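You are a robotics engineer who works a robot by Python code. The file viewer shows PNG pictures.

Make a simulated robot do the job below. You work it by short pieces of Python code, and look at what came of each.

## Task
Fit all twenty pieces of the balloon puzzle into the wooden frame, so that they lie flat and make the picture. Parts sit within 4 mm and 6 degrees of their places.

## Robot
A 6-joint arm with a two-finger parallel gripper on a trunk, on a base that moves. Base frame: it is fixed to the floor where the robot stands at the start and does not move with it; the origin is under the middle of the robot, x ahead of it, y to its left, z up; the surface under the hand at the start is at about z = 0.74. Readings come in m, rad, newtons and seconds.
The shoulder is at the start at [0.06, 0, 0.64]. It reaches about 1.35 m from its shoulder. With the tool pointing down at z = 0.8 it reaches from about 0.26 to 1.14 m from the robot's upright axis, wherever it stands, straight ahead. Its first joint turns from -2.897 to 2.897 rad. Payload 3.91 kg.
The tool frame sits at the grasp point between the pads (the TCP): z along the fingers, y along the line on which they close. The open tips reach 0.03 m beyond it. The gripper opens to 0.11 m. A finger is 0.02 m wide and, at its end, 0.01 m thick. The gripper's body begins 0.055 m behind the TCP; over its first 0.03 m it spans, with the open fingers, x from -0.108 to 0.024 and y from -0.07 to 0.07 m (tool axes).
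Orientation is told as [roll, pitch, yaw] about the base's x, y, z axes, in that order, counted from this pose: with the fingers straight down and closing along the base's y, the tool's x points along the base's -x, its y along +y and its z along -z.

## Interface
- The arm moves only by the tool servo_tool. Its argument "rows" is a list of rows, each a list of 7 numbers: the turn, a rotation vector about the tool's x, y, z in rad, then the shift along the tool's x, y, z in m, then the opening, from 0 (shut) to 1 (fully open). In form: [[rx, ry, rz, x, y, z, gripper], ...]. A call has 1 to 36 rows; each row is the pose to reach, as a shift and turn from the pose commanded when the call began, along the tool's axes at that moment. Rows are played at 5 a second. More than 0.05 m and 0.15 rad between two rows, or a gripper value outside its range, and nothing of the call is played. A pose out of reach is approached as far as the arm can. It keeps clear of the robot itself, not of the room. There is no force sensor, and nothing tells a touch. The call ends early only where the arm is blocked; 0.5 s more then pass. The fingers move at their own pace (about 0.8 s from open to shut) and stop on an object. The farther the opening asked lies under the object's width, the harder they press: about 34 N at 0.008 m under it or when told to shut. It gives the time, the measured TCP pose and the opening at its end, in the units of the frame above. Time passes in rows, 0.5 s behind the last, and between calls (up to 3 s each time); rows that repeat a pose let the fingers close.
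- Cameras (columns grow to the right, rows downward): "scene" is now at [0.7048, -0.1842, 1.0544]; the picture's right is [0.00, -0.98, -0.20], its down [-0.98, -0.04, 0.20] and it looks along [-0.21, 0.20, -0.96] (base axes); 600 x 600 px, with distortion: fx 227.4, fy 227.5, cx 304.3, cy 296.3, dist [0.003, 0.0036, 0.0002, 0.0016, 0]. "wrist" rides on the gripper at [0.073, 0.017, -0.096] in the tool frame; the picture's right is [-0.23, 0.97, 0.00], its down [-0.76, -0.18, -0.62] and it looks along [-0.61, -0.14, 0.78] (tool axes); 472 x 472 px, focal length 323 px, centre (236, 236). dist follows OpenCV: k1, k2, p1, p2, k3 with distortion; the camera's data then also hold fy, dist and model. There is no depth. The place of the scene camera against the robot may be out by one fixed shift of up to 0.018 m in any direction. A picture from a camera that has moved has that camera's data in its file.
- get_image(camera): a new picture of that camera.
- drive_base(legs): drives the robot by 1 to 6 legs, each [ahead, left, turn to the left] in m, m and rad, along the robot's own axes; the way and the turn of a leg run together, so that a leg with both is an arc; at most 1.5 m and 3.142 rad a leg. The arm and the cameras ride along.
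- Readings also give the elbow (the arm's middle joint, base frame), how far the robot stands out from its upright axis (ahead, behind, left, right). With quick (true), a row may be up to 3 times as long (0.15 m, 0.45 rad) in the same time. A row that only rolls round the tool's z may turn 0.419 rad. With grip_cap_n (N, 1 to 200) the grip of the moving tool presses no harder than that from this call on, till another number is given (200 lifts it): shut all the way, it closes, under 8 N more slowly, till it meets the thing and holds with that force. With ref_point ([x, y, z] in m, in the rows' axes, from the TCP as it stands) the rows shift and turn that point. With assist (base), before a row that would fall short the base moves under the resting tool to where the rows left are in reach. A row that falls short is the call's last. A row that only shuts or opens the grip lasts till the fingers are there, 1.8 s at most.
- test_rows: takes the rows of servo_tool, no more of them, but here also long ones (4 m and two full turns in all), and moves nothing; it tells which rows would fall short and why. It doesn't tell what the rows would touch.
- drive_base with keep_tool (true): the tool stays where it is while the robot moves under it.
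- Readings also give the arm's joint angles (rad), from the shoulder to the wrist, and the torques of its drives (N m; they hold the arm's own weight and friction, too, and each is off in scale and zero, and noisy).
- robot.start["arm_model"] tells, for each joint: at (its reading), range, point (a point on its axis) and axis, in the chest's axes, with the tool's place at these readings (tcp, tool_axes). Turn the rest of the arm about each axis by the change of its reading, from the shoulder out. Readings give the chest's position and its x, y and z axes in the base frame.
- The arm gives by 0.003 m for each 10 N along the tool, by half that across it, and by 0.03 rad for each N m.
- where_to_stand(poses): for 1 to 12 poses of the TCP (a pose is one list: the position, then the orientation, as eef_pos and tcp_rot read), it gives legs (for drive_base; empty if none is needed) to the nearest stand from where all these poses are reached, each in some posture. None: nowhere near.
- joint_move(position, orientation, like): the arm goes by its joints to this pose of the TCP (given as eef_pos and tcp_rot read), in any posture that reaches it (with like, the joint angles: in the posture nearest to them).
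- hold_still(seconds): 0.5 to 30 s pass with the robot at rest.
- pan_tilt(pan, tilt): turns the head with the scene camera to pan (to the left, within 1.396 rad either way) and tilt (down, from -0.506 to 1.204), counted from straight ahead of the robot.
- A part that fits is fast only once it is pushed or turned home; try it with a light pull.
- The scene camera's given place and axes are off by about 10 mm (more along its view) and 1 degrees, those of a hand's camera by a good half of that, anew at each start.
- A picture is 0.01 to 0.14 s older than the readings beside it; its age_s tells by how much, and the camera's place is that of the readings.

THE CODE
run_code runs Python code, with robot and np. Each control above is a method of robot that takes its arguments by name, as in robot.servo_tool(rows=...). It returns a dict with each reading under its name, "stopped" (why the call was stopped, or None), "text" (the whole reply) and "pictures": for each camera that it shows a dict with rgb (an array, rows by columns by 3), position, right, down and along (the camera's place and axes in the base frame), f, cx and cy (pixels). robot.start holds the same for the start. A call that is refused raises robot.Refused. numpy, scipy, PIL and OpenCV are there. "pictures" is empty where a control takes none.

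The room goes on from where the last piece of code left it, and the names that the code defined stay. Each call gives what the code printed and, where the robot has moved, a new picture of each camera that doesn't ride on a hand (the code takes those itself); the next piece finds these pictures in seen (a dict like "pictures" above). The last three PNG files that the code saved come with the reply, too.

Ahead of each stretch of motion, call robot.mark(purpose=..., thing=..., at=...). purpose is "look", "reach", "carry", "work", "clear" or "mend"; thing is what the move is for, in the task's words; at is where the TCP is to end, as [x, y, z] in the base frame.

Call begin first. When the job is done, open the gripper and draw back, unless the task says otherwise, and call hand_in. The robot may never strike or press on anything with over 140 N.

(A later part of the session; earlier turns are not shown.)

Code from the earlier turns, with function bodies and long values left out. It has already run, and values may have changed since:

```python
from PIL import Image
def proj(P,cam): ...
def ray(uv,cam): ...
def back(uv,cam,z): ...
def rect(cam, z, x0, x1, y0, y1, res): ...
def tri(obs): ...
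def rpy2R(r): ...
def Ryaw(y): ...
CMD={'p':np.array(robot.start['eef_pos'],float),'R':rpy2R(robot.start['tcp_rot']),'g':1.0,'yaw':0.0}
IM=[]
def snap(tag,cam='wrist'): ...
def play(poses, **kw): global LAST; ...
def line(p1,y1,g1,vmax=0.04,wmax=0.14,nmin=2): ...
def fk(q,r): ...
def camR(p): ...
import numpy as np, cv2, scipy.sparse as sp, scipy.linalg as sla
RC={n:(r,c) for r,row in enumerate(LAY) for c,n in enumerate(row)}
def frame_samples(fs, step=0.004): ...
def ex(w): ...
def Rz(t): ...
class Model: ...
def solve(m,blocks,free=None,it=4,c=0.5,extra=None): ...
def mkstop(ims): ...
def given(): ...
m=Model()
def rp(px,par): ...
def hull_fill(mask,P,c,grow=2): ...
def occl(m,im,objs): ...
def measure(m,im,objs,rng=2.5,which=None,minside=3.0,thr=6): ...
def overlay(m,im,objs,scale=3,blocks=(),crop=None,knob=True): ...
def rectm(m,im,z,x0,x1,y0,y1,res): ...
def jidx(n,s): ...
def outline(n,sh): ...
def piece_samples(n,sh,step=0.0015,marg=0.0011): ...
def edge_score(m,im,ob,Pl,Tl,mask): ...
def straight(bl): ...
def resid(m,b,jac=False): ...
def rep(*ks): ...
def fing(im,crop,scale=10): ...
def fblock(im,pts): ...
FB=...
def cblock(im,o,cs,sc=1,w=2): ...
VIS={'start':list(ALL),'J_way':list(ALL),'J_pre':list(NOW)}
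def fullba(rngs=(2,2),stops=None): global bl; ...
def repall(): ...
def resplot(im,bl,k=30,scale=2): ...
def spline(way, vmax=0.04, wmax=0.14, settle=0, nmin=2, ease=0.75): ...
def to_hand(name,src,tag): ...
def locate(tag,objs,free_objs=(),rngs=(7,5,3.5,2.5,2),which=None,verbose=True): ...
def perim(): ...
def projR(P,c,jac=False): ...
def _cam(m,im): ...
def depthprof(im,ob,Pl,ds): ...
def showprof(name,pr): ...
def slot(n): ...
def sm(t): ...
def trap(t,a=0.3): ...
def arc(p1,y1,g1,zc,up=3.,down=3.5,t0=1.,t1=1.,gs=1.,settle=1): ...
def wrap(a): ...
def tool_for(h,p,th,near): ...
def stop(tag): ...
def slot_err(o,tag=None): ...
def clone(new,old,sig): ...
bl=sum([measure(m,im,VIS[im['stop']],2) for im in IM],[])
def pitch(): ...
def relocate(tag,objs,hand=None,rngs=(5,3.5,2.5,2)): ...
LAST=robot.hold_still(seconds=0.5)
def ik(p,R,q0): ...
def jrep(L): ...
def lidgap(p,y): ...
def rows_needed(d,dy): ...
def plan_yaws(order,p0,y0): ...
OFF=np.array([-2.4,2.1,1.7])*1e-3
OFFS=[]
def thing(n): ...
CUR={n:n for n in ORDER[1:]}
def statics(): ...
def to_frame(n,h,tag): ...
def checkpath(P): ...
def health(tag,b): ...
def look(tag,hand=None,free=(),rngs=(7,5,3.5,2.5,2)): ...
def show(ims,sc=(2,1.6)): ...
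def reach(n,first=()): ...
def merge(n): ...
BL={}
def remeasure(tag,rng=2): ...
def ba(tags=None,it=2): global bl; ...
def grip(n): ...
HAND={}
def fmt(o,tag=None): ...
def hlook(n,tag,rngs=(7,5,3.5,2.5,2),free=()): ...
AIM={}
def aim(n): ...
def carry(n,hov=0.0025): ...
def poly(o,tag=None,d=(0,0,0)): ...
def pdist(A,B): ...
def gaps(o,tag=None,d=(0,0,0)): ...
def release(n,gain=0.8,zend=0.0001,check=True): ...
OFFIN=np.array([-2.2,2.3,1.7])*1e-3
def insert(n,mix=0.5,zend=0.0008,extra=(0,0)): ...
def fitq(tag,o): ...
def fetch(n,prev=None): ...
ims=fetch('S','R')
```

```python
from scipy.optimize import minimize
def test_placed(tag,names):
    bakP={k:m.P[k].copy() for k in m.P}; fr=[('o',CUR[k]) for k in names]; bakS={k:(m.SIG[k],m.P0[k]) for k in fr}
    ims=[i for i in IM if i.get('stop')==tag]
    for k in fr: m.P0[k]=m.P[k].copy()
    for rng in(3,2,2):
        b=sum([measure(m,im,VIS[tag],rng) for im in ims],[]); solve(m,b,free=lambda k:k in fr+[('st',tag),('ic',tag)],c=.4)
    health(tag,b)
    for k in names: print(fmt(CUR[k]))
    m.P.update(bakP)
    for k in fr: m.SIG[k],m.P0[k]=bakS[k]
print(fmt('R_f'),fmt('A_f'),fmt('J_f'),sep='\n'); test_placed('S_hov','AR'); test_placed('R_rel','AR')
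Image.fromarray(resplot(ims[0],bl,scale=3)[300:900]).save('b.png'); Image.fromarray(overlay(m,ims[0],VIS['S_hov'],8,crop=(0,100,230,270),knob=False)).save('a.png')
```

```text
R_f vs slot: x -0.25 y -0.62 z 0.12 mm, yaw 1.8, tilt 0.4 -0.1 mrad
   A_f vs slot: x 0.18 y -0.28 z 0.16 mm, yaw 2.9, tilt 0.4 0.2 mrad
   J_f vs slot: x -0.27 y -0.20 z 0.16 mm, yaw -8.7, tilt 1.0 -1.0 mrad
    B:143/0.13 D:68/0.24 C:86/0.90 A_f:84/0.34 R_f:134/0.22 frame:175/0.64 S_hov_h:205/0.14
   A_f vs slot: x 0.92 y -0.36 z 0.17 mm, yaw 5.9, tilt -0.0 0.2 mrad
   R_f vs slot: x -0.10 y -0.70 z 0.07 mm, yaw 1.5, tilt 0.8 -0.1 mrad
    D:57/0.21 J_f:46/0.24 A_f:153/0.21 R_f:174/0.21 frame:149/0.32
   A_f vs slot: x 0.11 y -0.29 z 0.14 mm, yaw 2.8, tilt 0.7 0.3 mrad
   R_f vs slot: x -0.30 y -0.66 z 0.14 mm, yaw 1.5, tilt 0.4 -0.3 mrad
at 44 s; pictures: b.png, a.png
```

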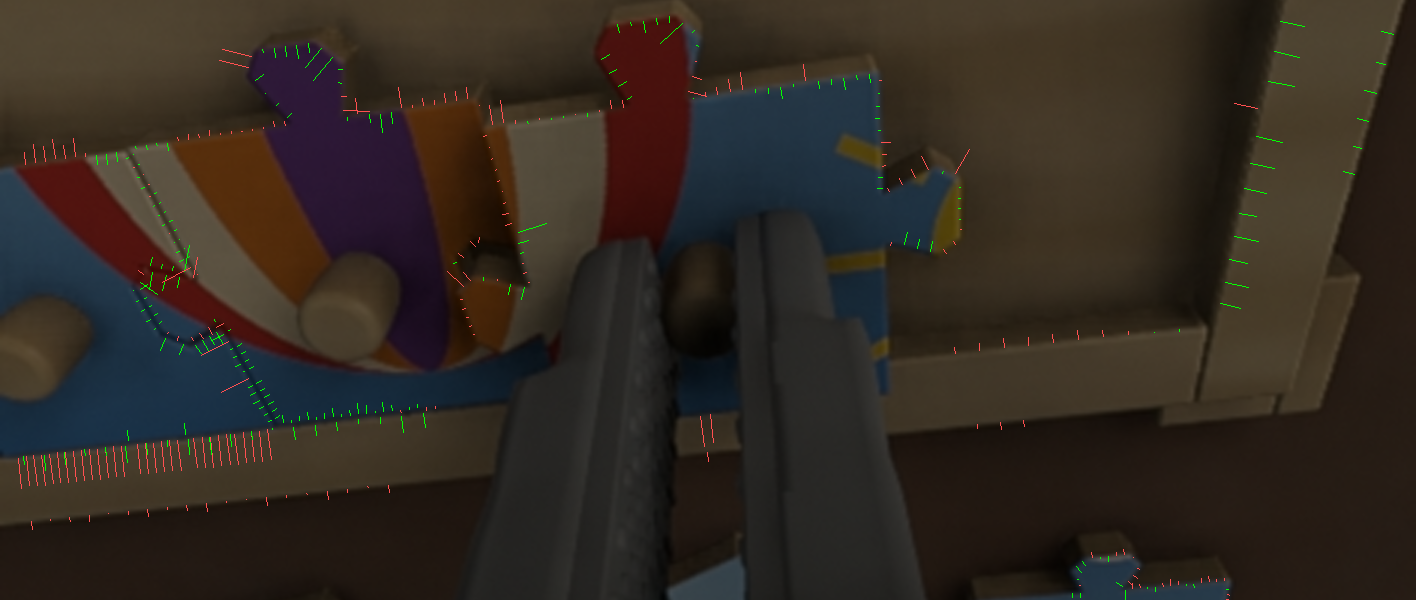

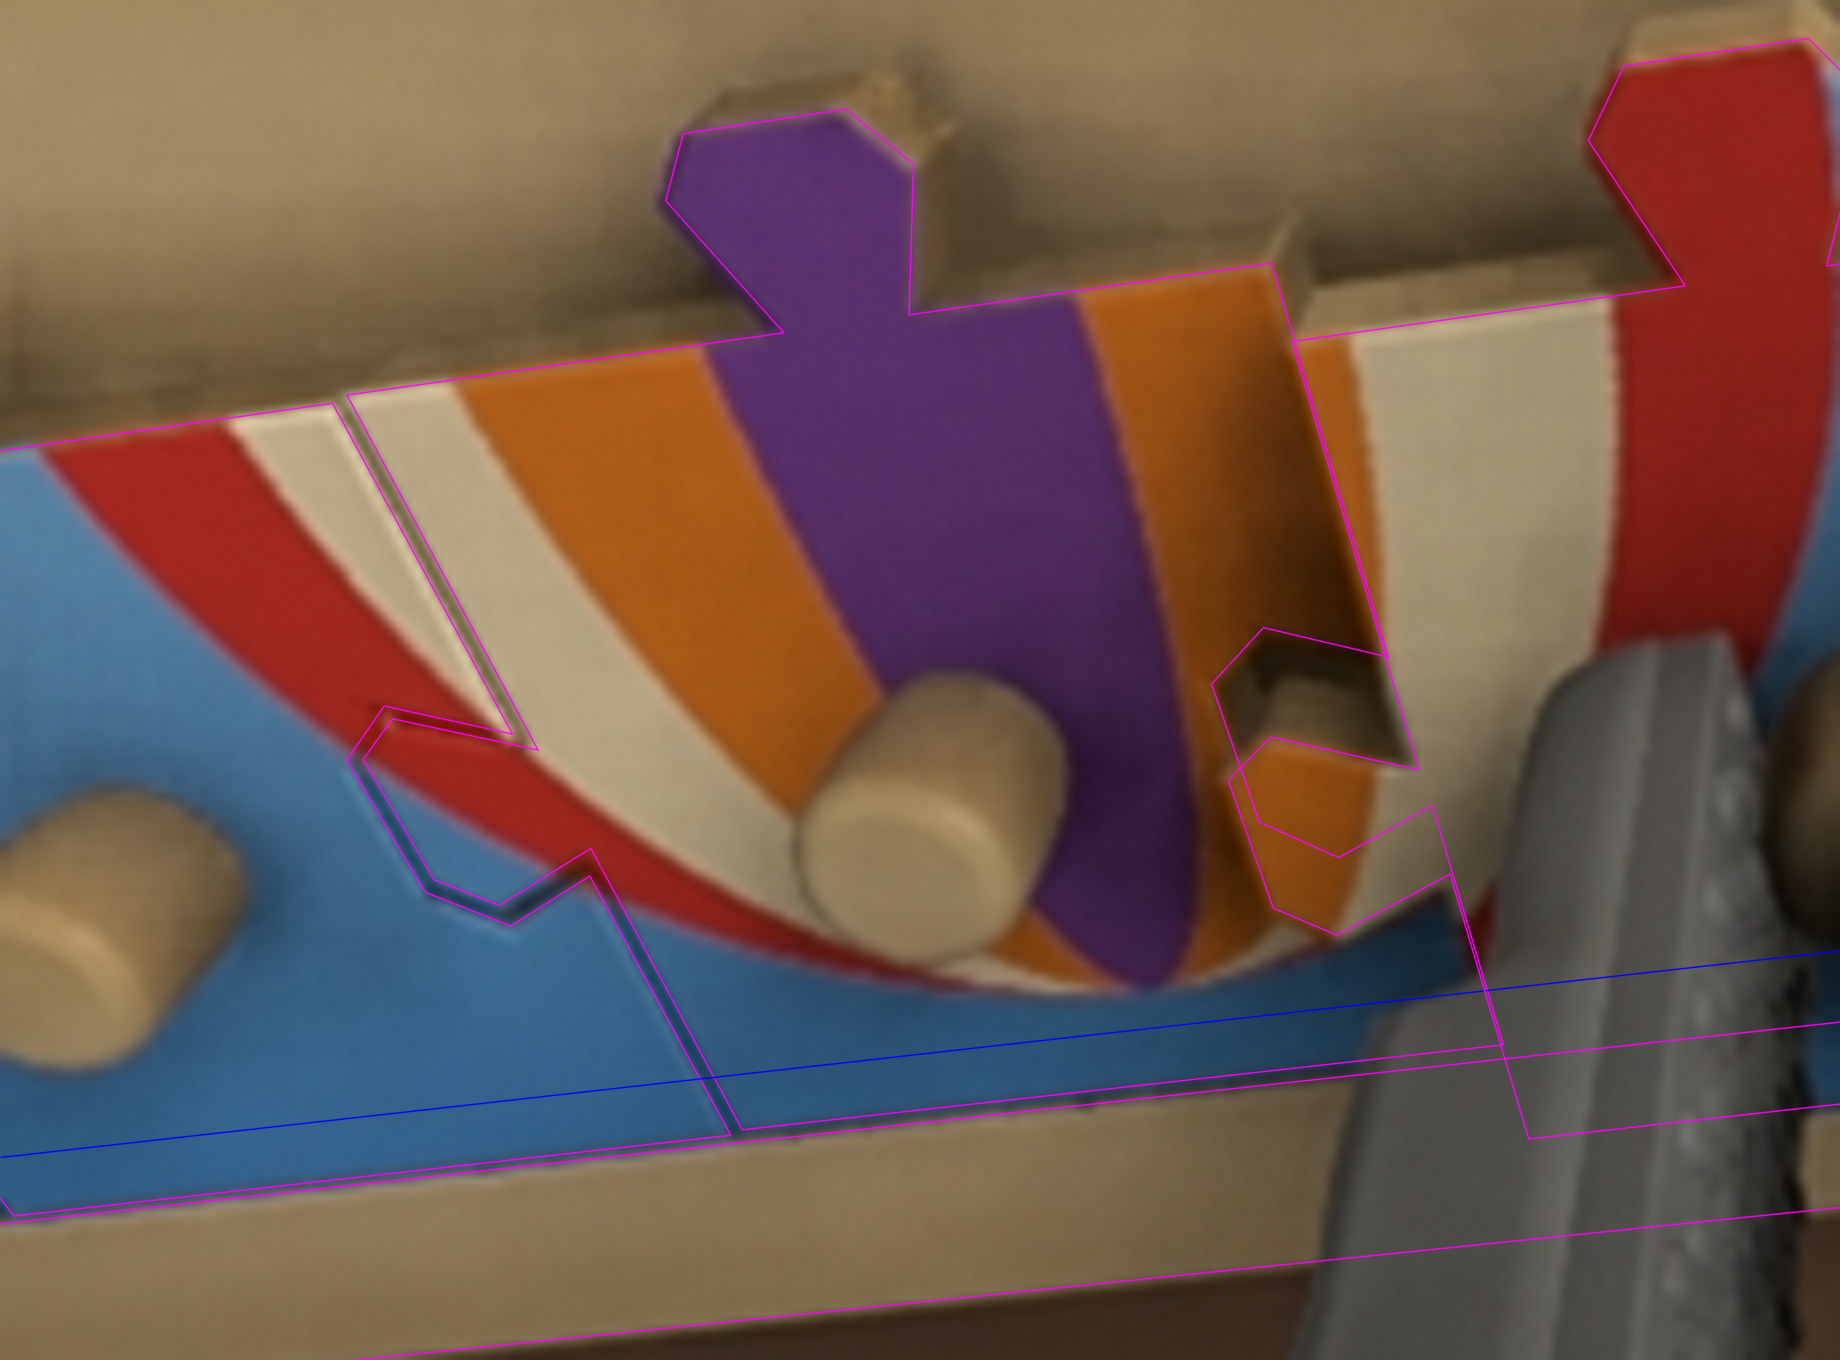

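```python
_measure=globals().get('_measure',measure)
def seg_dist(P,V):
    A=V[None];B=np.roll(V,-1,0)[None]; d=B-A; t=np.clip(((P[:,None]-A)*d).sum(-1)/(d*d).sum(-1),0,1)
    return np.linalg.norm(P[:,None]-A-t[...,None]*d,axis=-1).min(1)
def measure(m,im,objs,rng=2.5,which=None,**kw):
    out=[]; fp,fR,_=m.pose('frame'); hx,hy=m.P['fs'][:2]*1e3; WALL=np.array([[hx,hy],[hx,-hy],[-hx,-hy],[-hx,hy]])
    inn={}
    for o in objs:
        if m.obj[o].get('lev')=='zfr': inn[o]=poly(o)
        elif m.obj[o].get('hand') and abs(m.pose(o,im['stop'])[0][2]-fp[2])<0.004 and np.linalg.norm((m.pose(o,im['stop'])[0]-slot(m.obj[o]['n'])[0])[:2])<.01: inn[o]=poly(o,im['stop'])
    for b in _measure(m,im,objs,rng,which,**kw):
        o=b['o']; f=np.ones(len(b['w']))
        if o=='frame': f*=np.minimum(1,(1500/b['dn'])**2)*0.6
        if o=='frame' or o in inn:
            p,R,_=m.pose(o,im['stop']); P=(((b['B']@m.P[m.obj[o]['shape']])@R.T+p-fp)@fR)[:,:2]*1e3
            if o!='frame': f[seg_dist(P,WALL)<2.2]*=0.03
            for k,V in inn.items():
                if k!=o and np.linalg.norm(V.mean(0)-P.mean(0))<(400 if o=='frame' else 90): f[seg_dist(P,V)<2.4]*=0.03 if o=='frame' else 0.3
        b['w']=b['w']*f; out.append(b)
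    return out
def remeasure(tag,rng=2): BL[tag]=sum([measure(m,im,VIS[tag],rng) for im in IM if im.get('stop')==tag],[])
def health(tag,b):
    out=[]
    for o in VIS[tag]:
        L=[resid(m,x)[x['w']>0.15] for x in b if x['o']==o]
        if L:
            r=np.concatenate(L)
            if len(r)>=15: out.append('%s:%d/%.2f'%(o,len(r),np.median(abs(r))*1.48))
    print('   ',' '.join(out))
for t in('R_hov','R_in9','R_rel','S_hov'): remeasure(t,4)
bl=sum([BL[t] for t in VIS],[]); solve(m,bl+FB,it=3,c=1.5)
ba(); ba(); health('S_hov',BL['S_hov']); repall()
for o in('J_f','A_f','R_f'): print(fmt(o),gaps(o))
def best_aim(n):
    m.obj['tmp']=dict(n=n,shape='sh'); s,th=slot(n); m.add(('o','tmp'),[*s,0,0,th],1)
    def f(d):
        g=np.array(list(gaps_raw('tmp',None,(d[0],d[1],d[2]/30)).values())); return np.log(np.exp(-g*6).sum())/6+0.35*(d[0]**2+d[1]**2)+0.6*d[2]**2
    d=minimize(f,np.zeros(3),method='Nelder-Mead',options=dict(xatol=.02,fatol=.002,initial_simplex=np.vstack([np.zeros(3),np.eye(3)*.3]))).x
    AIM[n]=(d[0]*1e-3,d[1]*1e-3,d[2]/30); print('   aim',n,np.round(d[:2],2),'mm',round(d[2]/30*1e3,1),'mrad',gaps('tmp',None,(d[0],d[1],d[2]/30)))
def vd(A,B):
    b=B.astype(np.float32).reshape(-1,1,2); return [-cv2.pointPolygonTest(b,(float(x),float(y)),True) for x,y in A]
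def gaps_raw(o,tag,d):
    n=m.obj[o]['n']; A=poly(o,tag,np.array(d)); r,c=RC[n]; G=[]; hx,hy=m.P['fs'][:2]*1e3
    G+=list(hx-np.abs(A[:,0]))+list(hy-np.abs(A[:,1]))
    for k,v in CUR.items():
        if k!=n and '_f' in v and abs(RC[k][0]-r)+abs(RC[k][1]-c)==1: B=poly(v); G+=vd(A,B)+vd(B,A)
    return dict(enumerate(G))
best_aim('S'); print(fmt(*HAND['S']),gaps(*HAND['S']))
```

```text
BA (18185, 0.20778638465810045) 4.0s
   BA (18156, 0.204487724308974) 4.0s
    B:143/0.15 D:68/0.21 C:86/0.15 A_f:51/0.31 R_f:96/0.31 frame:148/0.70 S_hov_h:205/0.18
sh [25.45  25.438  3.44   6.58   4.272  7.434 10.486  4.983  7.778  4.708  6.502 10.491]  sd [0.017 0.021 0.026 0.025 0.053 0.05  0.015 0.026 0.023 0.041 0.041 0.015]
zmat [756.899]  sd [0.175]
fs [104.682 130.864  15.198   7.8  ]  sd [0.102 0.086 0.041 5.   ]
fg [   9.613   29.911    0.77  1000.   ]  sd [0.135 0.193 0.102 0.001]
('o', 'frame') [573.642 -15.196 761.716  -0.014  -0.008 100.01 ]  sd [0.139 0.125 0.176 0.097 0.098 0.753]
('cam', 'wrist') [-2.634  0.683  6.523  6.2    2.37  -3.268]  sd [0.141 0.103 0.204 0.465 0.899 0.735]
('cam', 'scene') [  2.173 -13.454 -14.672  -9.926 -14.589  -4.982]  sd [0.13  0.111 0.155 0.421 0.43  0.707]
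('K', 'wrist') [ 0.001 -0.667 -0.527  0.     0.     0.     0.    -0.   ]  sd [0.001 0.257 0.351 0.    0.    0.    0.    0.   ]
('K', 'scene') [ 0.001 -0.179 -0.391  0.    -0.     0.    -0.     0.   ]  sd [0.001 0.185 0.221 0.    0.    0.    0.    0.   ]
('eb', 'wrist') [0.611]  sd [0.045]
('eb', 'scene') [0.089]  sd [0.039]
   J_f vs slot: x -0.19 y -0.20 z 0.19 mm, yaw -5.1, tilt -0.5 0.4 mrad {'far': 0.81, 'right': 0.5, 'A': 0.39}
   A_f vs slot: x 0.46 y -0.26 z 0.27 mm, yaw 4.0, tilt 0.2 0.1 mrad {'far': 0.18, 'J': 0.39, 'R': 0.61}
   R_f vs slot: x -0.04 y -0.70 z 0.23 mm, yaw 2.9, tilt 0.1 -0.1 mrad {'far': 0.71, 'A': 0.61}
code40:38: RuntimeWarning: overflow encountered in exp
  g=np.array(list(gaps_raw('tmp',None,(d[0],d[1],d[2]/30)).values())); return np.log(np.exp(-g*6).sum())/6+0.35*(d[0]**2+d[1]**2)+0.6*d[2]**2
   aim S [-0.1 -0. ] mm 2.4 mrad {'far': 102.91, 'R': 44.79}
   S_hov_h vs slot: x 0.69 y 0.50 z 8.81 mm, yaw 2.9, tilt 5.1 8.6 mrad {'far': 0.02, 'R': -0.31}
at 44 s; pictures: none, as the robot has not moved
```

```python
def best_aim(n):
    m.obj['tmp']=dict(n=n,shape='sh'); s,th=slot(n); m.add(('o','tmp'),[*s,0,0,th],1)
    U=np.array([1e-3,1e-3,1/30])
    def f(d):
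        g=np.array(list(gaps_raw('tmp',None,d*U).values())); return np.log(np.exp(-g*6).sum())/6+0.6*(d[0]**2+d[1]**2)+1.0*d[2]**2
    U=np.array([1e-3,1e-3,1e-3/.03])
    d=minimize(f,np.zeros(3),method='Nelder-Mead',options=dict(xatol=.02,fatol=.002,initial_simplex=np.vstack([np.zeros(3),np.eye(3)*.3]))).x
    AIM[n]=tuple(d*U); print('   aim',n,np.round(d*U*1e3,2),gaps('tmp',None,d*U))
best_aim('S')
def nudge(n,gain=0.85,zto=None):
    h,tag=HAND[n]; p,R,_=m.pose(h,tag); s,th=aim(n); e=p-s; dy=wrap(np.arctan2(R[1,0],R[0,0])-th)
    c=np.r_[-gain*e[:2],0 if zto is None else zto-e[2]]; p1=CMD['p']+c; y=CMD['yaw']-0.6*dy; print('   nudge mm',np.round(c*1e3,2))
    play([(p1,y,0),(p1,y,0)]); ims=hlook(n,n+'_nud%d'%len(OFFS),rngs=(5,3.5,2.5,2,2)); print('   gaps',gaps(*HAND[n])); return ims
ims=nudge('S')
```

```text
aim S [-0.09 -0.28 -0.29] {'far': 0.83, 'R': 0.75}
   nudge mm [-0.6  -0.72  0.  ]
t 44.6 pos [0.6473, 0.0437, 0.8035] rot [0.001, 0.006, 0.186] open 0.0109 err mm [-1.6  2.1  1.1] stopped None
S_nud14 fit (903, 0.2985978342406244) tool-cmd mm [-1.9   2.37  1.26] mrad [-0.7  4.1  6.2] vs reading [-0.6 -0.  -0.5  0.2  0.5 -0.1]
    B:142/0.14 D:66/0.19 C:88/0.15 A_f:52/0.26 R_f:90/0.36 frame:159/0.80 S_nud14_h:205/0.18
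   S_nud14_h vs slot: x -0.75 y -0.54 z 9.71 mm, yaw 2.3, tilt 3.0 8.4 mrad
   gaps {'far': 1.45, 'R': 0.33}
at 45 s; pictures: scene
```

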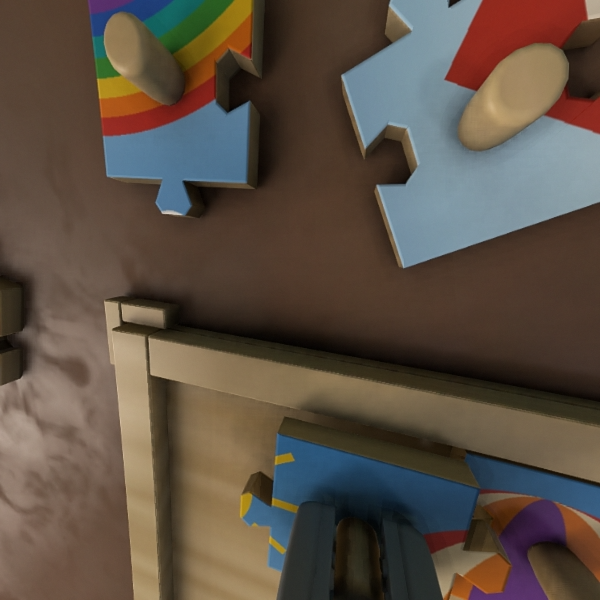

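```python
def insert(n,zend=0.0008,extra=(0,0)):
    h,tag=HAND[n]; p,R,_=m.pose(h,tag); s,th=aim(n); e=p-s; dy=wrap(np.arctan2(R[1,0],R[0,0])-th)
    off=m.tool(tag)[0]-CMD['p']; drift=np.array([.0003,0,0])+np.array([.6,.6,.6])*(np.array([-2.2,2.15,1.7])*1e-3-off); ep=e+drift
    p0=CMD['p'].copy(); y=CMD['yaw']-0.5*dy; c=np.r_[-ep[:2]+extra,0]; dz=ep[2]-zend; print('   corr mm',np.round(c[:2]*1e3,2),'expected drift',np.round(drift*1e3,2))
    fr=(.12,.4,.8,1) if np.linalg.norm(c)<.0007 and e[2]>.0093 else (.02,.14,.45,.82,1)
    play([(p0+c+[0,0,-dz*f],y,0) for f in fr])
    ims=hlook(n,n+'_in%d'%len(OFFS),rngs=(5,3.5,2.5,2,2)); print('   gaps',gaps(*HAND[n]),'torques',LAST['joint torques']); return ims
ims=insert('S'); show(ims)
```

```text
corr mm [0.5  0.46] expected drift [ 0.12 -0.13  0.26]
t 45.8 pos [0.6476, 0.0436, 0.795] rot [-0.002, 0.004, 0.177] open 0.0109 err mm [-1.8  1.5  1.7] stopped None
S_in15 fit (819, 0.2799281021974864) tool-cmd mm [-1.52  2.25  1.84] mrad [-1.   4.1 -1.1] vs reading [-0.3  0.5 -0.1  0.7  0.2 -0.1]
    B:130/0.12 D:55/0.24 C:72/0.14 A_f:48/0.13 R_f:90/0.42 frame:133/0.74 S_in15_h:167/0.22
   S_in15_h vs slot: x 0.10 y -0.28 z 1.07 mm, yaw -5.9, tilt 5.1 9.7 mrad
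   gaps {'far': 0.54, 'R': 0.78} torques [1.35, -24.45, -0.13, -19.45, 0.04, -0.04, -0.32]
at 46 s; pictures: scene, v_S_in15.png
```

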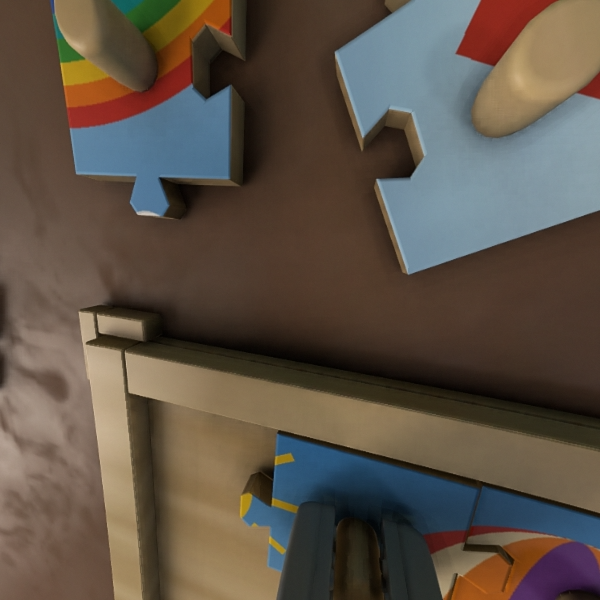

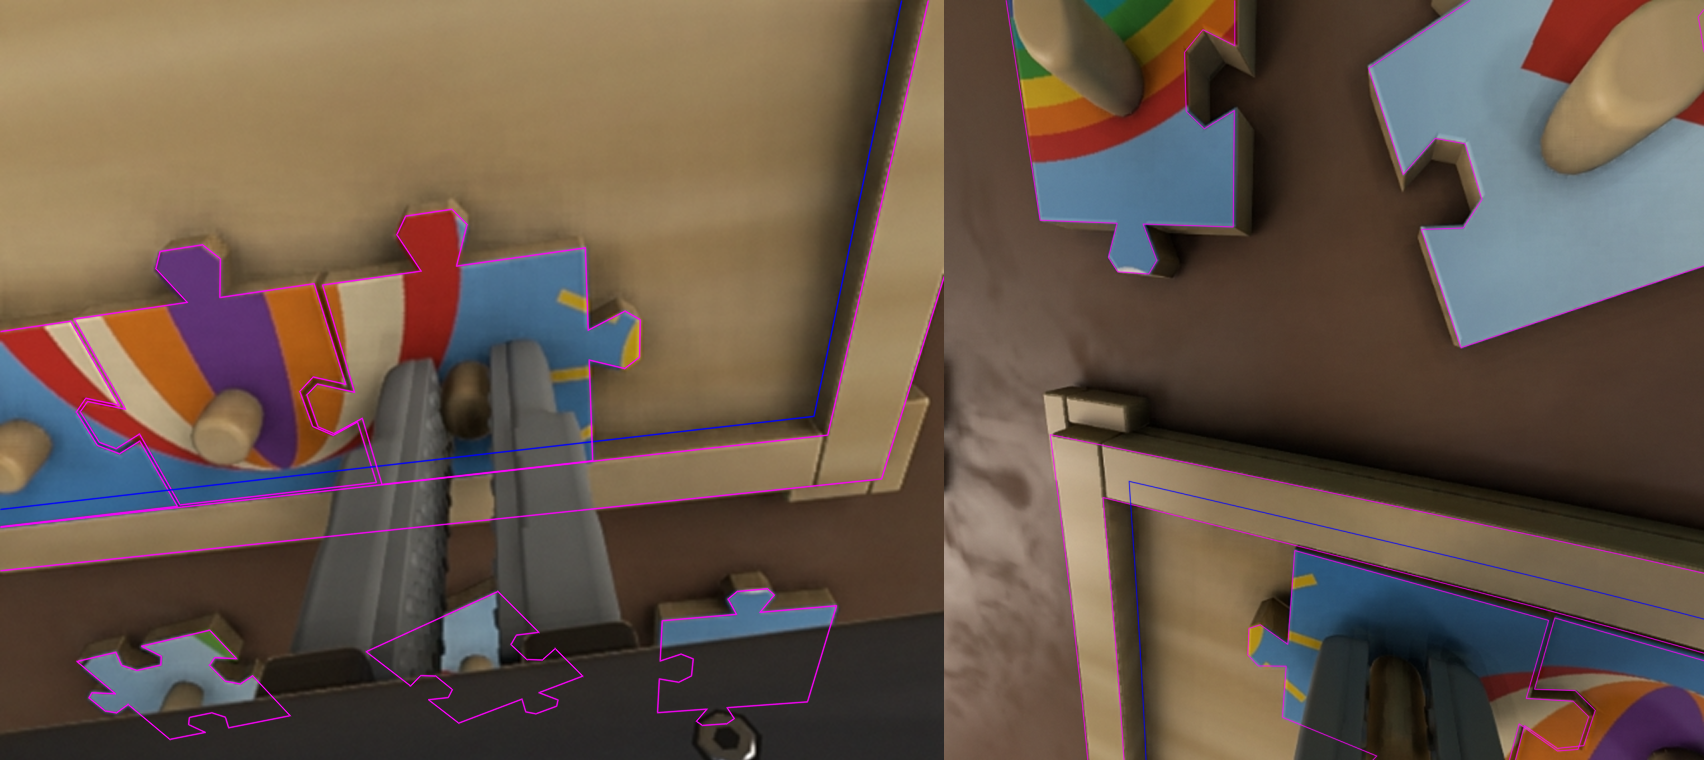

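```python
def release(n,gain=0.6,zend=0.0001):
    h,tag=HAND[n]; p,R,_=m.pose(h,tag); s,th=aim(n); s=0.5*(s+slot(n)[0]); e=p-s; e[2]=p[2]-m.P['zfr'][0]
    assert abs(e[2])<0.0022 and np.linalg.norm(e[:2])<0.002,e
    e2=e[:2]+[-.0002,0]; c=-gain*e2 if np.linalg.norm(e2)>0.0003 else np.zeros(2)
    to_frame(n,h,tag); m.P['o',n+'_f'][:2]+=c; m.P0['o',n+'_f'][:2]+=c
    p=CMD['p']+[*c,-max(0,e[2]-zend-0.0003)]; y=CMD['yaw']
    robot.mark(purpose='clear',thing=thing(n),at=(p+OFF).tolist()); play([(p,y,0),(p,y,0.22)])
    ims=look(n+'_rel',free=[n+'_f'],rngs=(4,3,2.5,2,2)); print(fmt(n+'_f'),gaps(n+'_f')); return ims
OFF=np.array([-2.1,2.1,1.5])*1e-3
def fetch(n,prev=None):
    ims=reach(n); q=fitq(n+'_pre',n+'_p'); d=m.P['o',n+'_p']-m.P['o',n]
    if q[0]<110 or q[1]>.55 or np.abs(d[:2]).max()>.002:
        show(ims); raise RuntimeError('piece not where expected %s'%(q,))
    merge(n); ba(([prev+'_rel'] if prev else [])+[n+'_pre'])
    grip(n); best_aim(n); ims=carry(n,hov=0.003); ba([n+'_grip',n+'_hov']); best_aim(n); print(fmt(*HAND[n]),gaps(*HAND[n])); show(ims); return ims
ims=release('S'); ims=fetch('T','S')
```

```text
t 46.5 pos [0.6472, 0.0435, 0.7947] rot [-0.001, 0.0, 0.178] open 0.0239 err mm [-2.2  1.4  1.9] stopped None
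S_rel fit (826, 0.408455605299224) tool-cmd mm [-2.18  2.16  1.73] mrad [ 0.2 -2.  -1. ] vs reading [-0.2  0.4  0.1  0.5 -0.1 -0.2]
    B:106/0.16 D:34/0.32 C:105/0.16 A_f:48/0.15 R_f:130/0.41 S_f:129/0.23 frame:129/0.85
   S_f vs slot: x -0.19 y -0.31 z 0.22 mm, yaw -5.9, tilt 0.2 0.0 mrad {'far': 0.78, 'R': 0.53}
t 49.1 pos [0.4439, 0.1595, 0.809] rot [-0.004, 0.004, 0.963] open 0.0297 err mm [-0.7  2.5  1.8] stopped None
T_pre fit (335, 0.3016167522002308) tool-cmd mm [-1.31  3.03  2.13] mrad [-4.1 -0.8  2.1] vs reading [-0.6  0.1  0.2  0.5  0.  -0.5]
    T_p:222/0.30 frame:113/0.30
   piece vs map mm/mrad [ 0.2 -0.   1.3]
   BA (21038, 0.21006755031580426) 2.3s
t 50.9 pos [0.4418, 0.1588, 0.79] rot [-0.001, -0.002, 0.963] open 0.0105 err mm [-2.5  2.3  1.5] stopped None
T_grip fit (240, 0.2820367980102886) tool-cmd mm [-2.04  2.04  1.63] mrad [ 1.9 -1.5  1.9] vs reading [-0.2 -0.2 -0.2  0.   0.  -0.3]
    frame:88/0.25 T_h:152/0.30
   in hand [   0.39    0.38  -32.78   -3.1     0.92 2257.65]
   aim T [-0.04 -0.21  0.85] {'far': 0.77, 'left': 1.02, 'S': 0.83}
t 56.8 pos [0.6416, 0.0955, 0.8052] rot [-0.006, -0.001, -2.15] open 0.0105 err mm [-1.6  0.8  1.4] stopped None
T_hov fit (1242, 0.3303502296586085) tool-cmd mm [-2.25  1.59  1.15] mrad [-0.8  4.3  4.9] vs reading [-0.5  0.9 -0.3 -0.7  0.4 -0.9]
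    B:46/0.28 D:25/0.29 C:161/0.19 J_f:34/0.17 A_f:133/0.26 R_f:176/0.33 S_f:123/0.25 frame:145/0.56 T_hov_h:138/0.25
   T_hov_h vs slot: x -0.82 y -0.59 z 10.63 mm, yaw 7.2, tilt 1.5 2.0 mrad
   BA (22521, 0.21493888408336773) 1.8s
   aim T [-0.03 -0.2   1.18] {'far': 0.75, 'left': 0.97, 'S': 0.83}
   T_hov_h vs slot: x -0.82 y -0.61 z 10.58 mm, yaw 6.7, tilt 1.8 2.1 mrad {'far': 1.41, 'left': 1.26, 'S': 0.37}
at 57 s; pictures: scene, v_T_hov.png
```

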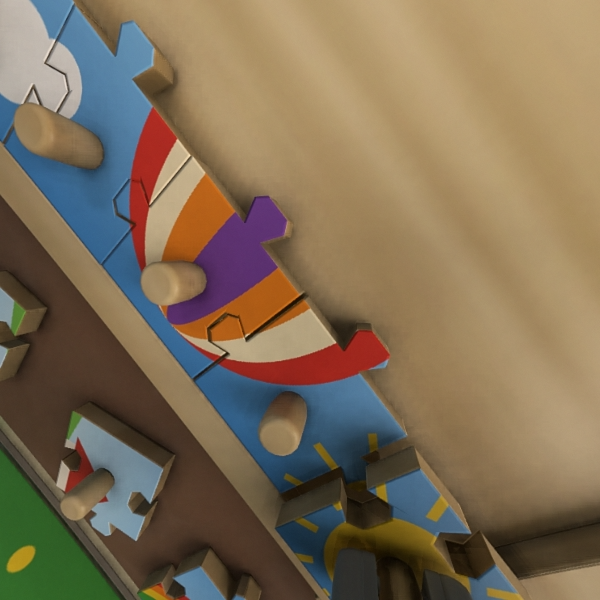

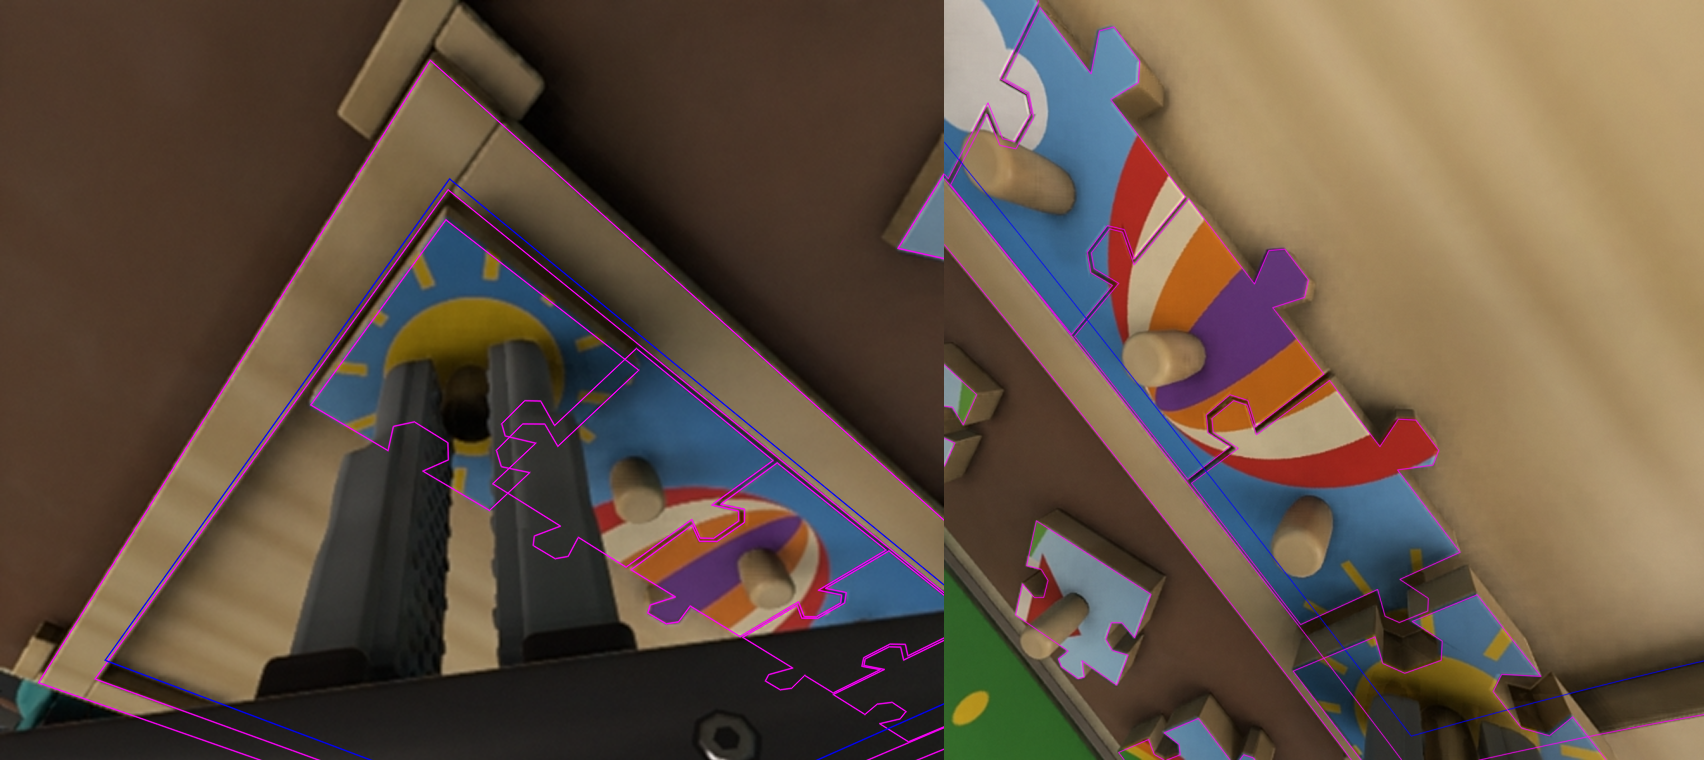

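```python
ims=insert('T'); show(ims)
```

```text
corr mm [0.42 0.11] expected drift [0.32 0.37 0.29]
t 57.9 pos [0.6416, 0.0962, 0.7945] rot [-0.002, -0.003, -2.159] open 0.0105 err mm [-2.   1.4  0.7] stopped None
T_in20 fit (970, 0.33388922439066604) tool-cmd mm [-1.86  2.    1.87] mrad [-1.9  4.  -0.9] vs reading [ 0.3  0.2  0.6 -0.7  1.  -0.5]
    C:155/0.21 A_f:89/0.16 R_f:154/0.29 S_f:92/0.35 frame:107/0.36 T_in20_h:80/0.23
   T_in20_h vs slot: x -0.07 y -0.19 z 1.14 mm, yaw -2.5, tilt 3.7 4.5 mrad
   gaps {'far': 0.78, 'left': 0.97, 'S': 0.69} torques [1.48, -23.57, 0.23, -18.32, -0.12, 0.14, -0.24]
at 58 s; pictures: scene, v_T_in20.png
```

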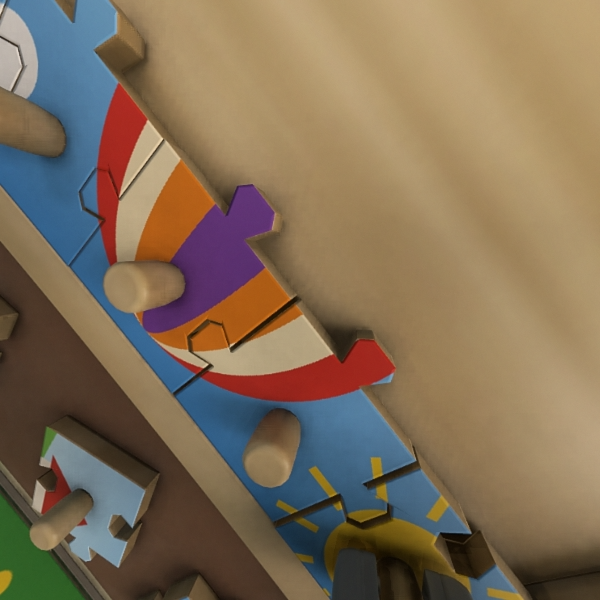

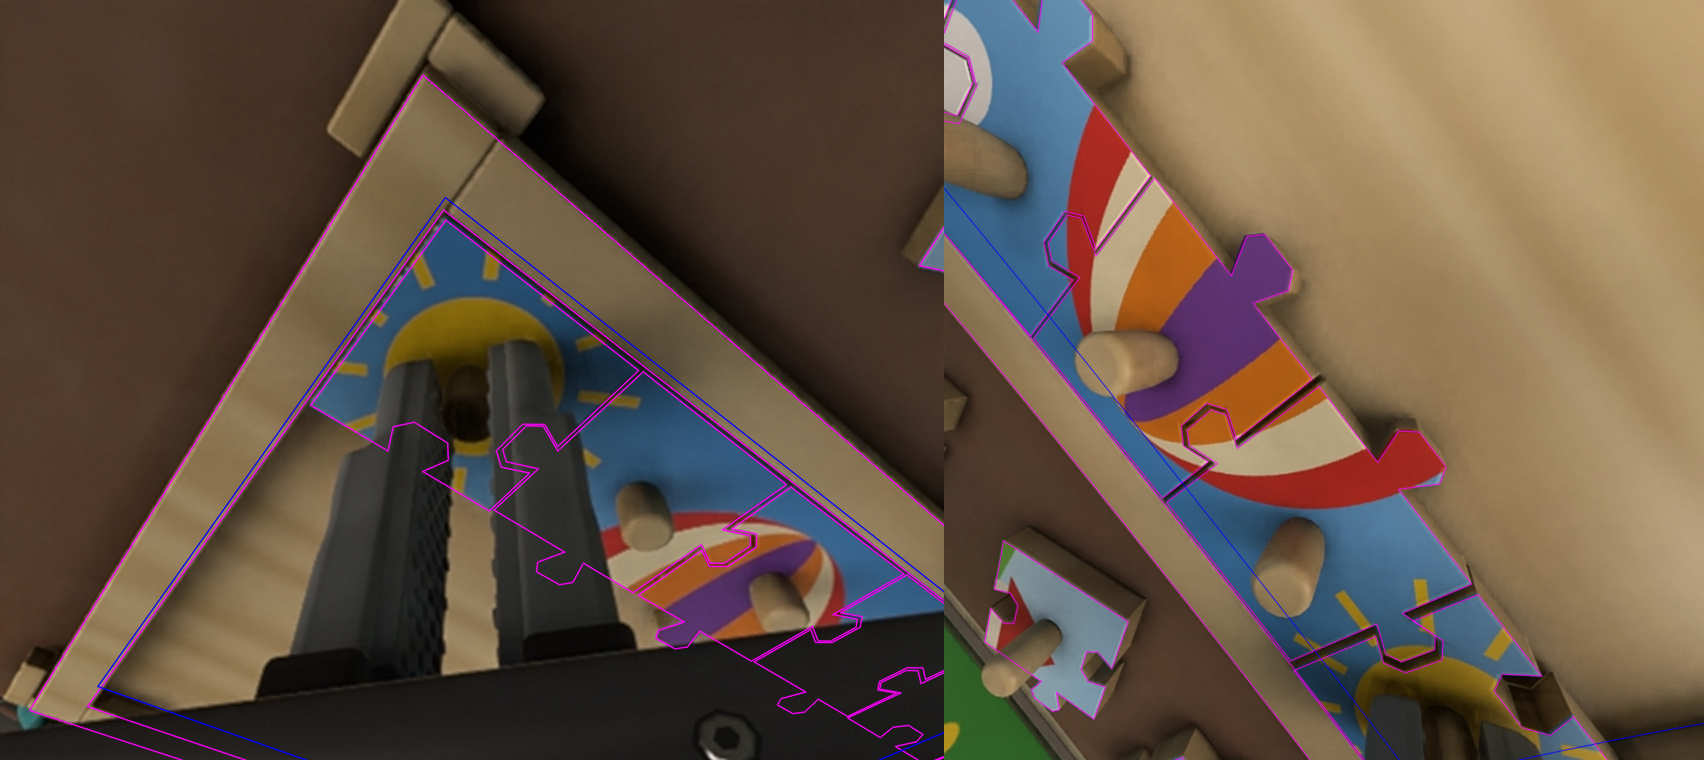

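```python
ims=release('T'); ims=fetch('K','T')
```

```text
t 58.6 pos [0.6422, 0.0965, 0.7944] rot [-0.002, -0.003, -2.159] open 0.0244 err mm [-1.4  1.7  1.2] stopped None
T_rel fit (1058, 0.3112957277155834) tool-cmd mm [-2.13  1.49  1.75] mrad [-1.6  5.3 -0.9] vs reading [-0.3  0.3 -0.1 -0.4  1.3 -0.7]
    C:150/0.19 A_f:85/0.18 R_f:155/0.29 S_f:138/0.29 T_f:104/0.20 frame:120/0.40
   T_f vs slot: x -0.27 y -0.38 z 0.15 mm, yaw -1.9, tilt 0.0 -0.0 mrad {'far': 0.96, 'left': 1.13, 'S': 0.61}
t 62.8 pos [0.5843, -0.2693, 0.809] rot [-0.005, 0.0, -2.178] open 0.0296 err mm [-0.7  2.6  1.8] stopped None
K_pre fit (1058, 0.26065101892262) tool-cmd mm [-2.07  2.77  1.85] mrad [1.3 3.  4.1] vs reading [-0.6 -0.4 -1.  -0.4 -0.5 -0.2]
    K_p:233/0.23 F:83/0.28 I:117/0.37 N:112/0.28 L:266/0.25 M:99/0.41 H:122/0.20 G:26/0.33
   piece vs map mm/mrad [-0.   0.  -0.1]
   BA (25607, 0.2181027759223733) 2.4s
t 64.3 pos [0.5834, -0.2688, 0.7905] rot [0.0, 0.001, -2.185] open 0.0105 err mm [-1.6  3.4  2. ] stopped None
K_grip fit (743, 0.30305602509085144) tool-cmd mm [-1.76  2.97  1.82] mrad [-0.6 -1.5 -3.5] vs reading [ 0.1  0.7 -0.4 -1.2 -1.1 -0.7]
    I:36/0.24 N:134/0.23 L:278/0.36 M:60/0.71 H:80/0.24 K_h:155/0.32
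   in hand [   0.14   -0.21  -33.38   -2.22    2.88 -649.67]
   aim K [-0.11 -0.19 -2.46] {'left': 0.9, 'T': 0.91}
t 70.4 pos [0.5892, 0.0918, 0.8058] rot [0.003, 0.0, 0.749] open 0.0105 err mm [-1.8  2.8  1.3] stopped None
K_hov fit (823, 0.2519676793110335) tool-cmd mm [-1.22  2.57  1.45] mrad [ 1.   1.2 -1.1] vs reading [ 0.2 -0.2 -0.2 -0.4  0.1 -1. ]
    P:85/0.21 C:97/0.14 R_f:55/0.26 S_f:139/0.27 T_f:49/0.23 frame:103/0.36 K_hov_h:166/0.31
   K_hov_h vs slot: x 0.44 y 0.57 z 10.89 mm, yaw -4.0, tilt 1.2 10.0 mrad
   BA (27173, 0.21797557276526766) 2.3s
   aim K [-0.07 -0.17 -2.06] {'left': 0.89, 'T': 0.92}
   K_hov_h vs slot: x 0.49 y 0.61 z 10.86 mm, yaw -3.0, tilt 0.3 9.5 mrad {'left': 0.16, 'T': 0.16}
at 70 s; pictures: scene, v_K_hov.png
```

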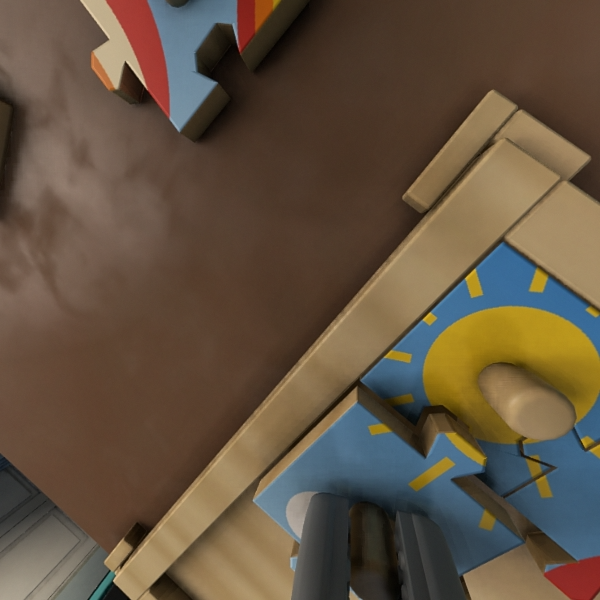

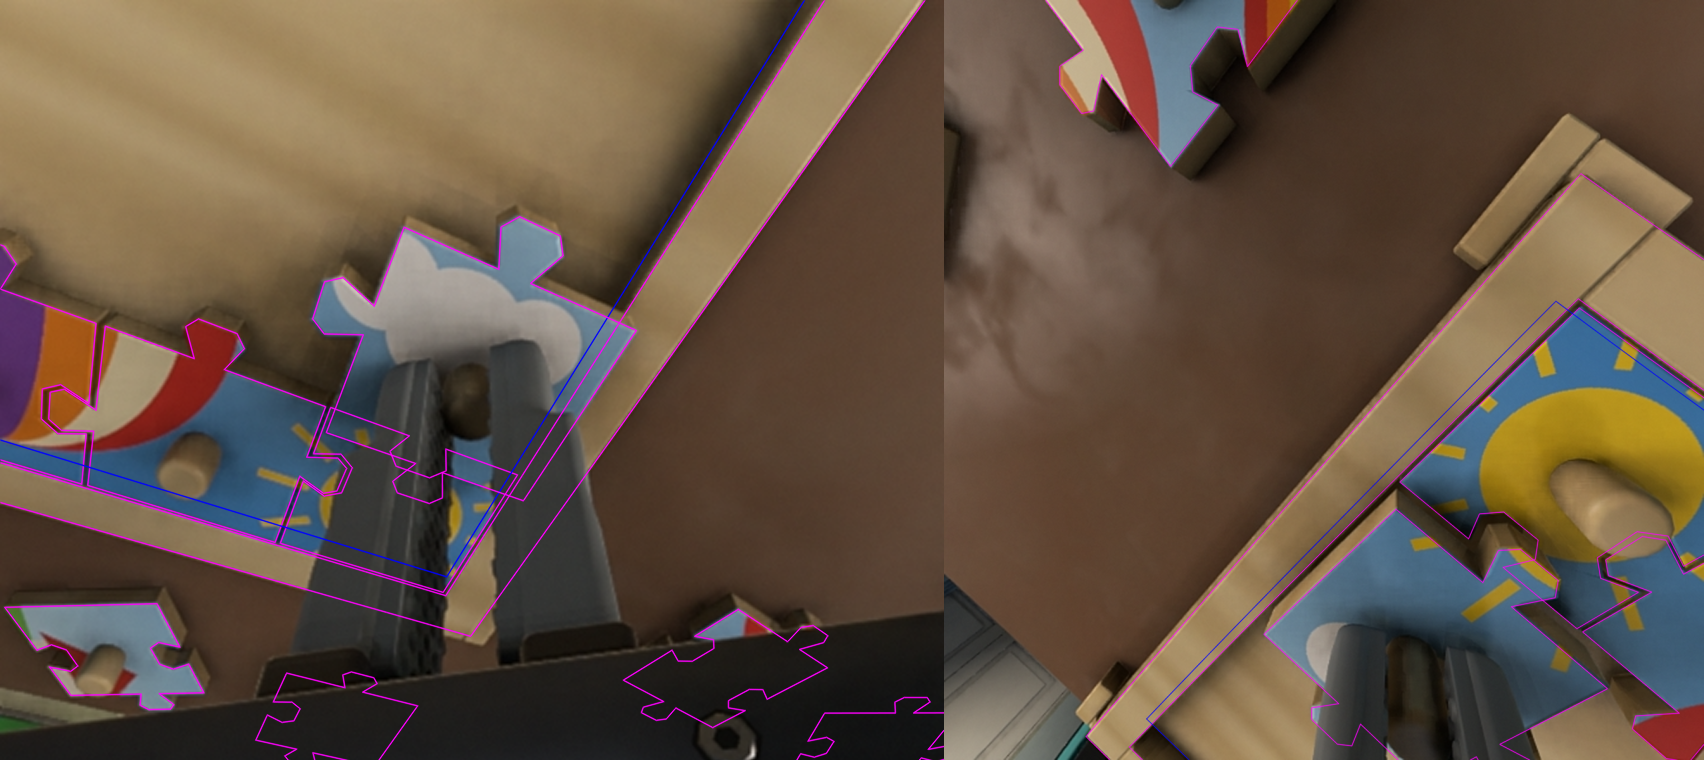

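```python
ims=insert('K'); show(ims)
```

```text
corr mm [-0.16 -0.61] expected drift [-0.32 -0.22  0.15]
t 71.6 pos [0.5889, 0.0899, 0.795] rot [0.003, 0.002, 0.749] open 0.0105 err mm [-2.   1.5  0.7] stopped None
K_in25 fit (671, 0.22590102002366994) tool-cmd mm [-1.35  2.17  1.52] mrad [ 1.   1.8 -1.3] vs reading [ 0.2  0.4  0.2 -0.2 -0.  -1.1]
    P:51/0.22 C:71/0.15 R_f:50/0.25 S_f:113/0.22 T_f:15/0.19 frame:98/0.29 K_in25_h:123/0.20
   K_in25_h vs slot: x 0.06 y -0.36 z 0.72 mm, yaw -4.2, tilt 0.4 10.5 mrad
   gaps {'left': 1.12, 'T': 0.73} torques [1.06, -20.39, 0.2, -18.9, 0.11, 0.05, -0.16]
at 72 s; pictures: scene, v_K_in25.png
```

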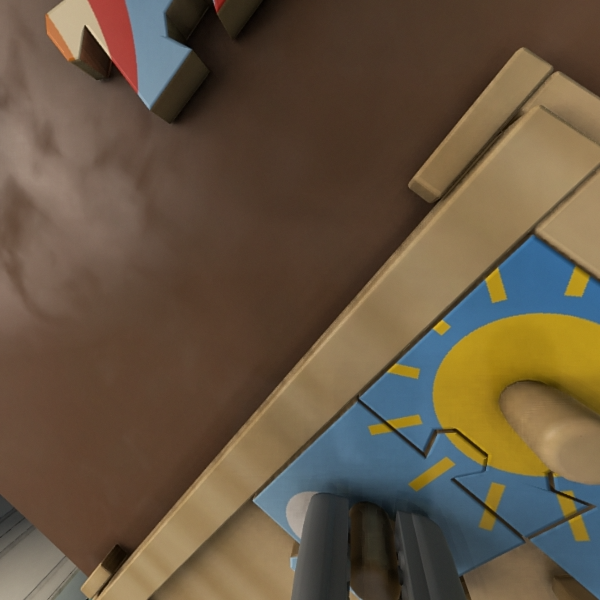

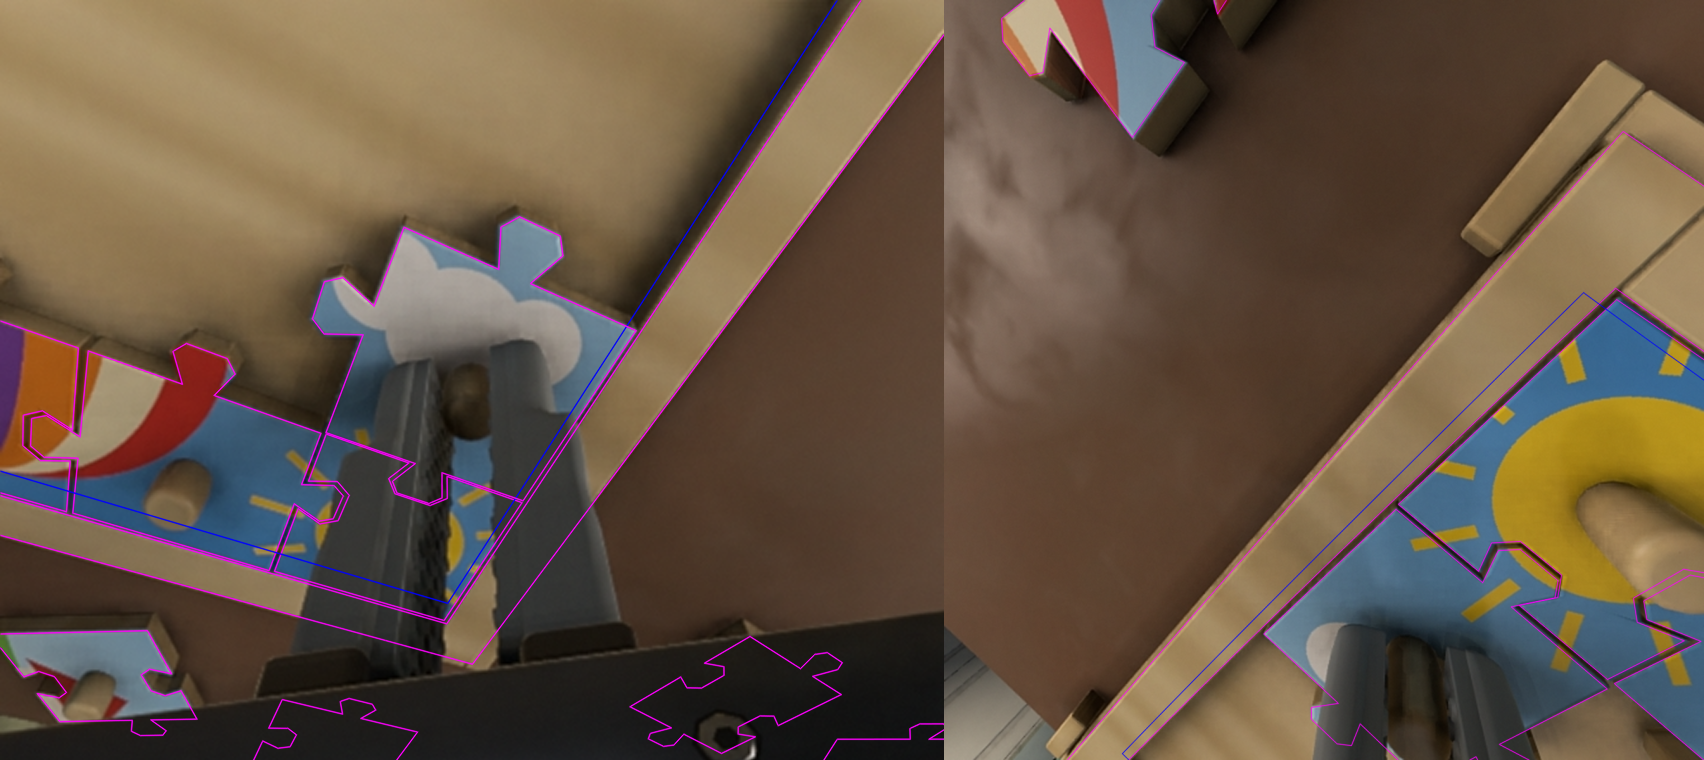

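```python
ims=release('K'); ims=fetch('F','K')
```

```text
t 72.3 pos [0.5898, 0.0895, 0.795] rot [0.003, 0.002, 0.749] open 0.0246 err mm [-1.1  1.1  0.9] stopped None
K_rel fit (760, 0.22686875213211127) tool-cmd mm [-1.93  2.36  1.24] mrad [ 0.4  2.3 -1.3] vs reading [-0.3  0.6 -0.3 -0.5  0.  -1.1]
    P:48/0.29 C:49/0.13 R_f:50/0.29 S_f:108/0.25 T_f:76/0.21 K_f:132/0.25 frame:97/0.20
   K_f vs slot: x 0.12 y -0.40 z 0.05 mm, yaw -1.8, tilt 0.3 -0.0 mrad {'left': 1.14, 'T': 0.81}
t 76.4 pos [0.7976, -0.2836, 0.8078] rot [0.002, -0.003, 0.698] open 0.0295 err mm [-0.7  0.   0.6] stopped None
F_pre fit (721, 0.1963745775122221) tool-cmd mm [-1.43  0.16  0.77] mrad [ 4.  -1.  -0.1] vs reading [-0.7  0.  -0.3  0.   0.3 -0.2]
    F_p:222/0.18 E:292/0.22 G:194/0.20
   piece vs map mm/mrad [0.  0.1 1.9]
   BA (29327, 0.21552962323226849) 2.8s
t 77.9 pos [0.7967, -0.2807, 0.7899] rot [0.005, -0.001, 0.699] open 0.0108 err mm [-1.3  1.9  1.4] stopped None
F_grip fit (581, 0.1992968622361051) tool-cmd mm [-1.69  2.33  2.08] mrad [ 6.5  2.1 -0.3] vs reading [-0.3  0.2 -0.1  0.6  0.3 -0.6]
    E:273/0.19 G:116/0.21 F_h:178/0.20
   in hand [  -0.74    0.38  -33.35    0.78    6.74 1132.75]
   aim F [ 0.02 -0.14 -1.08] {'S': 0.92, 'K': 0.95}
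t 82.7 pos [0.5947, 0.0389, 0.8058] rot [-0.004, 0.003, -1.033] open 0.0108 err mm [-2.   2.7  1.2] stopped None
F_hov fit (1545, 0.29375450103333156) tool-cmd mm [-2.44  2.28  1.57] mrad [-0.8  4.3  0.3] vs reading [-0.2 -0.1 -0.6 -0.3 -0.3  0.4]
    P:15/0.20 B:65/0.20 D:50/0.27 C:126/0.16 J_f:29/1.82 A_f:85/0.53 R_f:140/0.19 S_f:168/0.39 T_f:158/0.41 K_f:130/0.36 frame:83/0.39 F_hov_h:178/0.23
   F_hov_h vs slot: x -0.94 y 0.13 z 10.86 mm, yaw 0.0, tilt 3.5 -6.7 mrad
   BA (31452, 0.21453438569476924) 2.5s
   aim F [-0.03 -0.15 -0.97] {'S': 0.91, 'K': 0.98}
   F_hov_h vs slot: x -1.01 y 0.20 z 10.82 mm, yaw 0.2, tilt 4.8 -7.9 mrad {'S': 0.2, 'K': -0.08}
at 83 s; pictures: scene, v_F_hov.png
```

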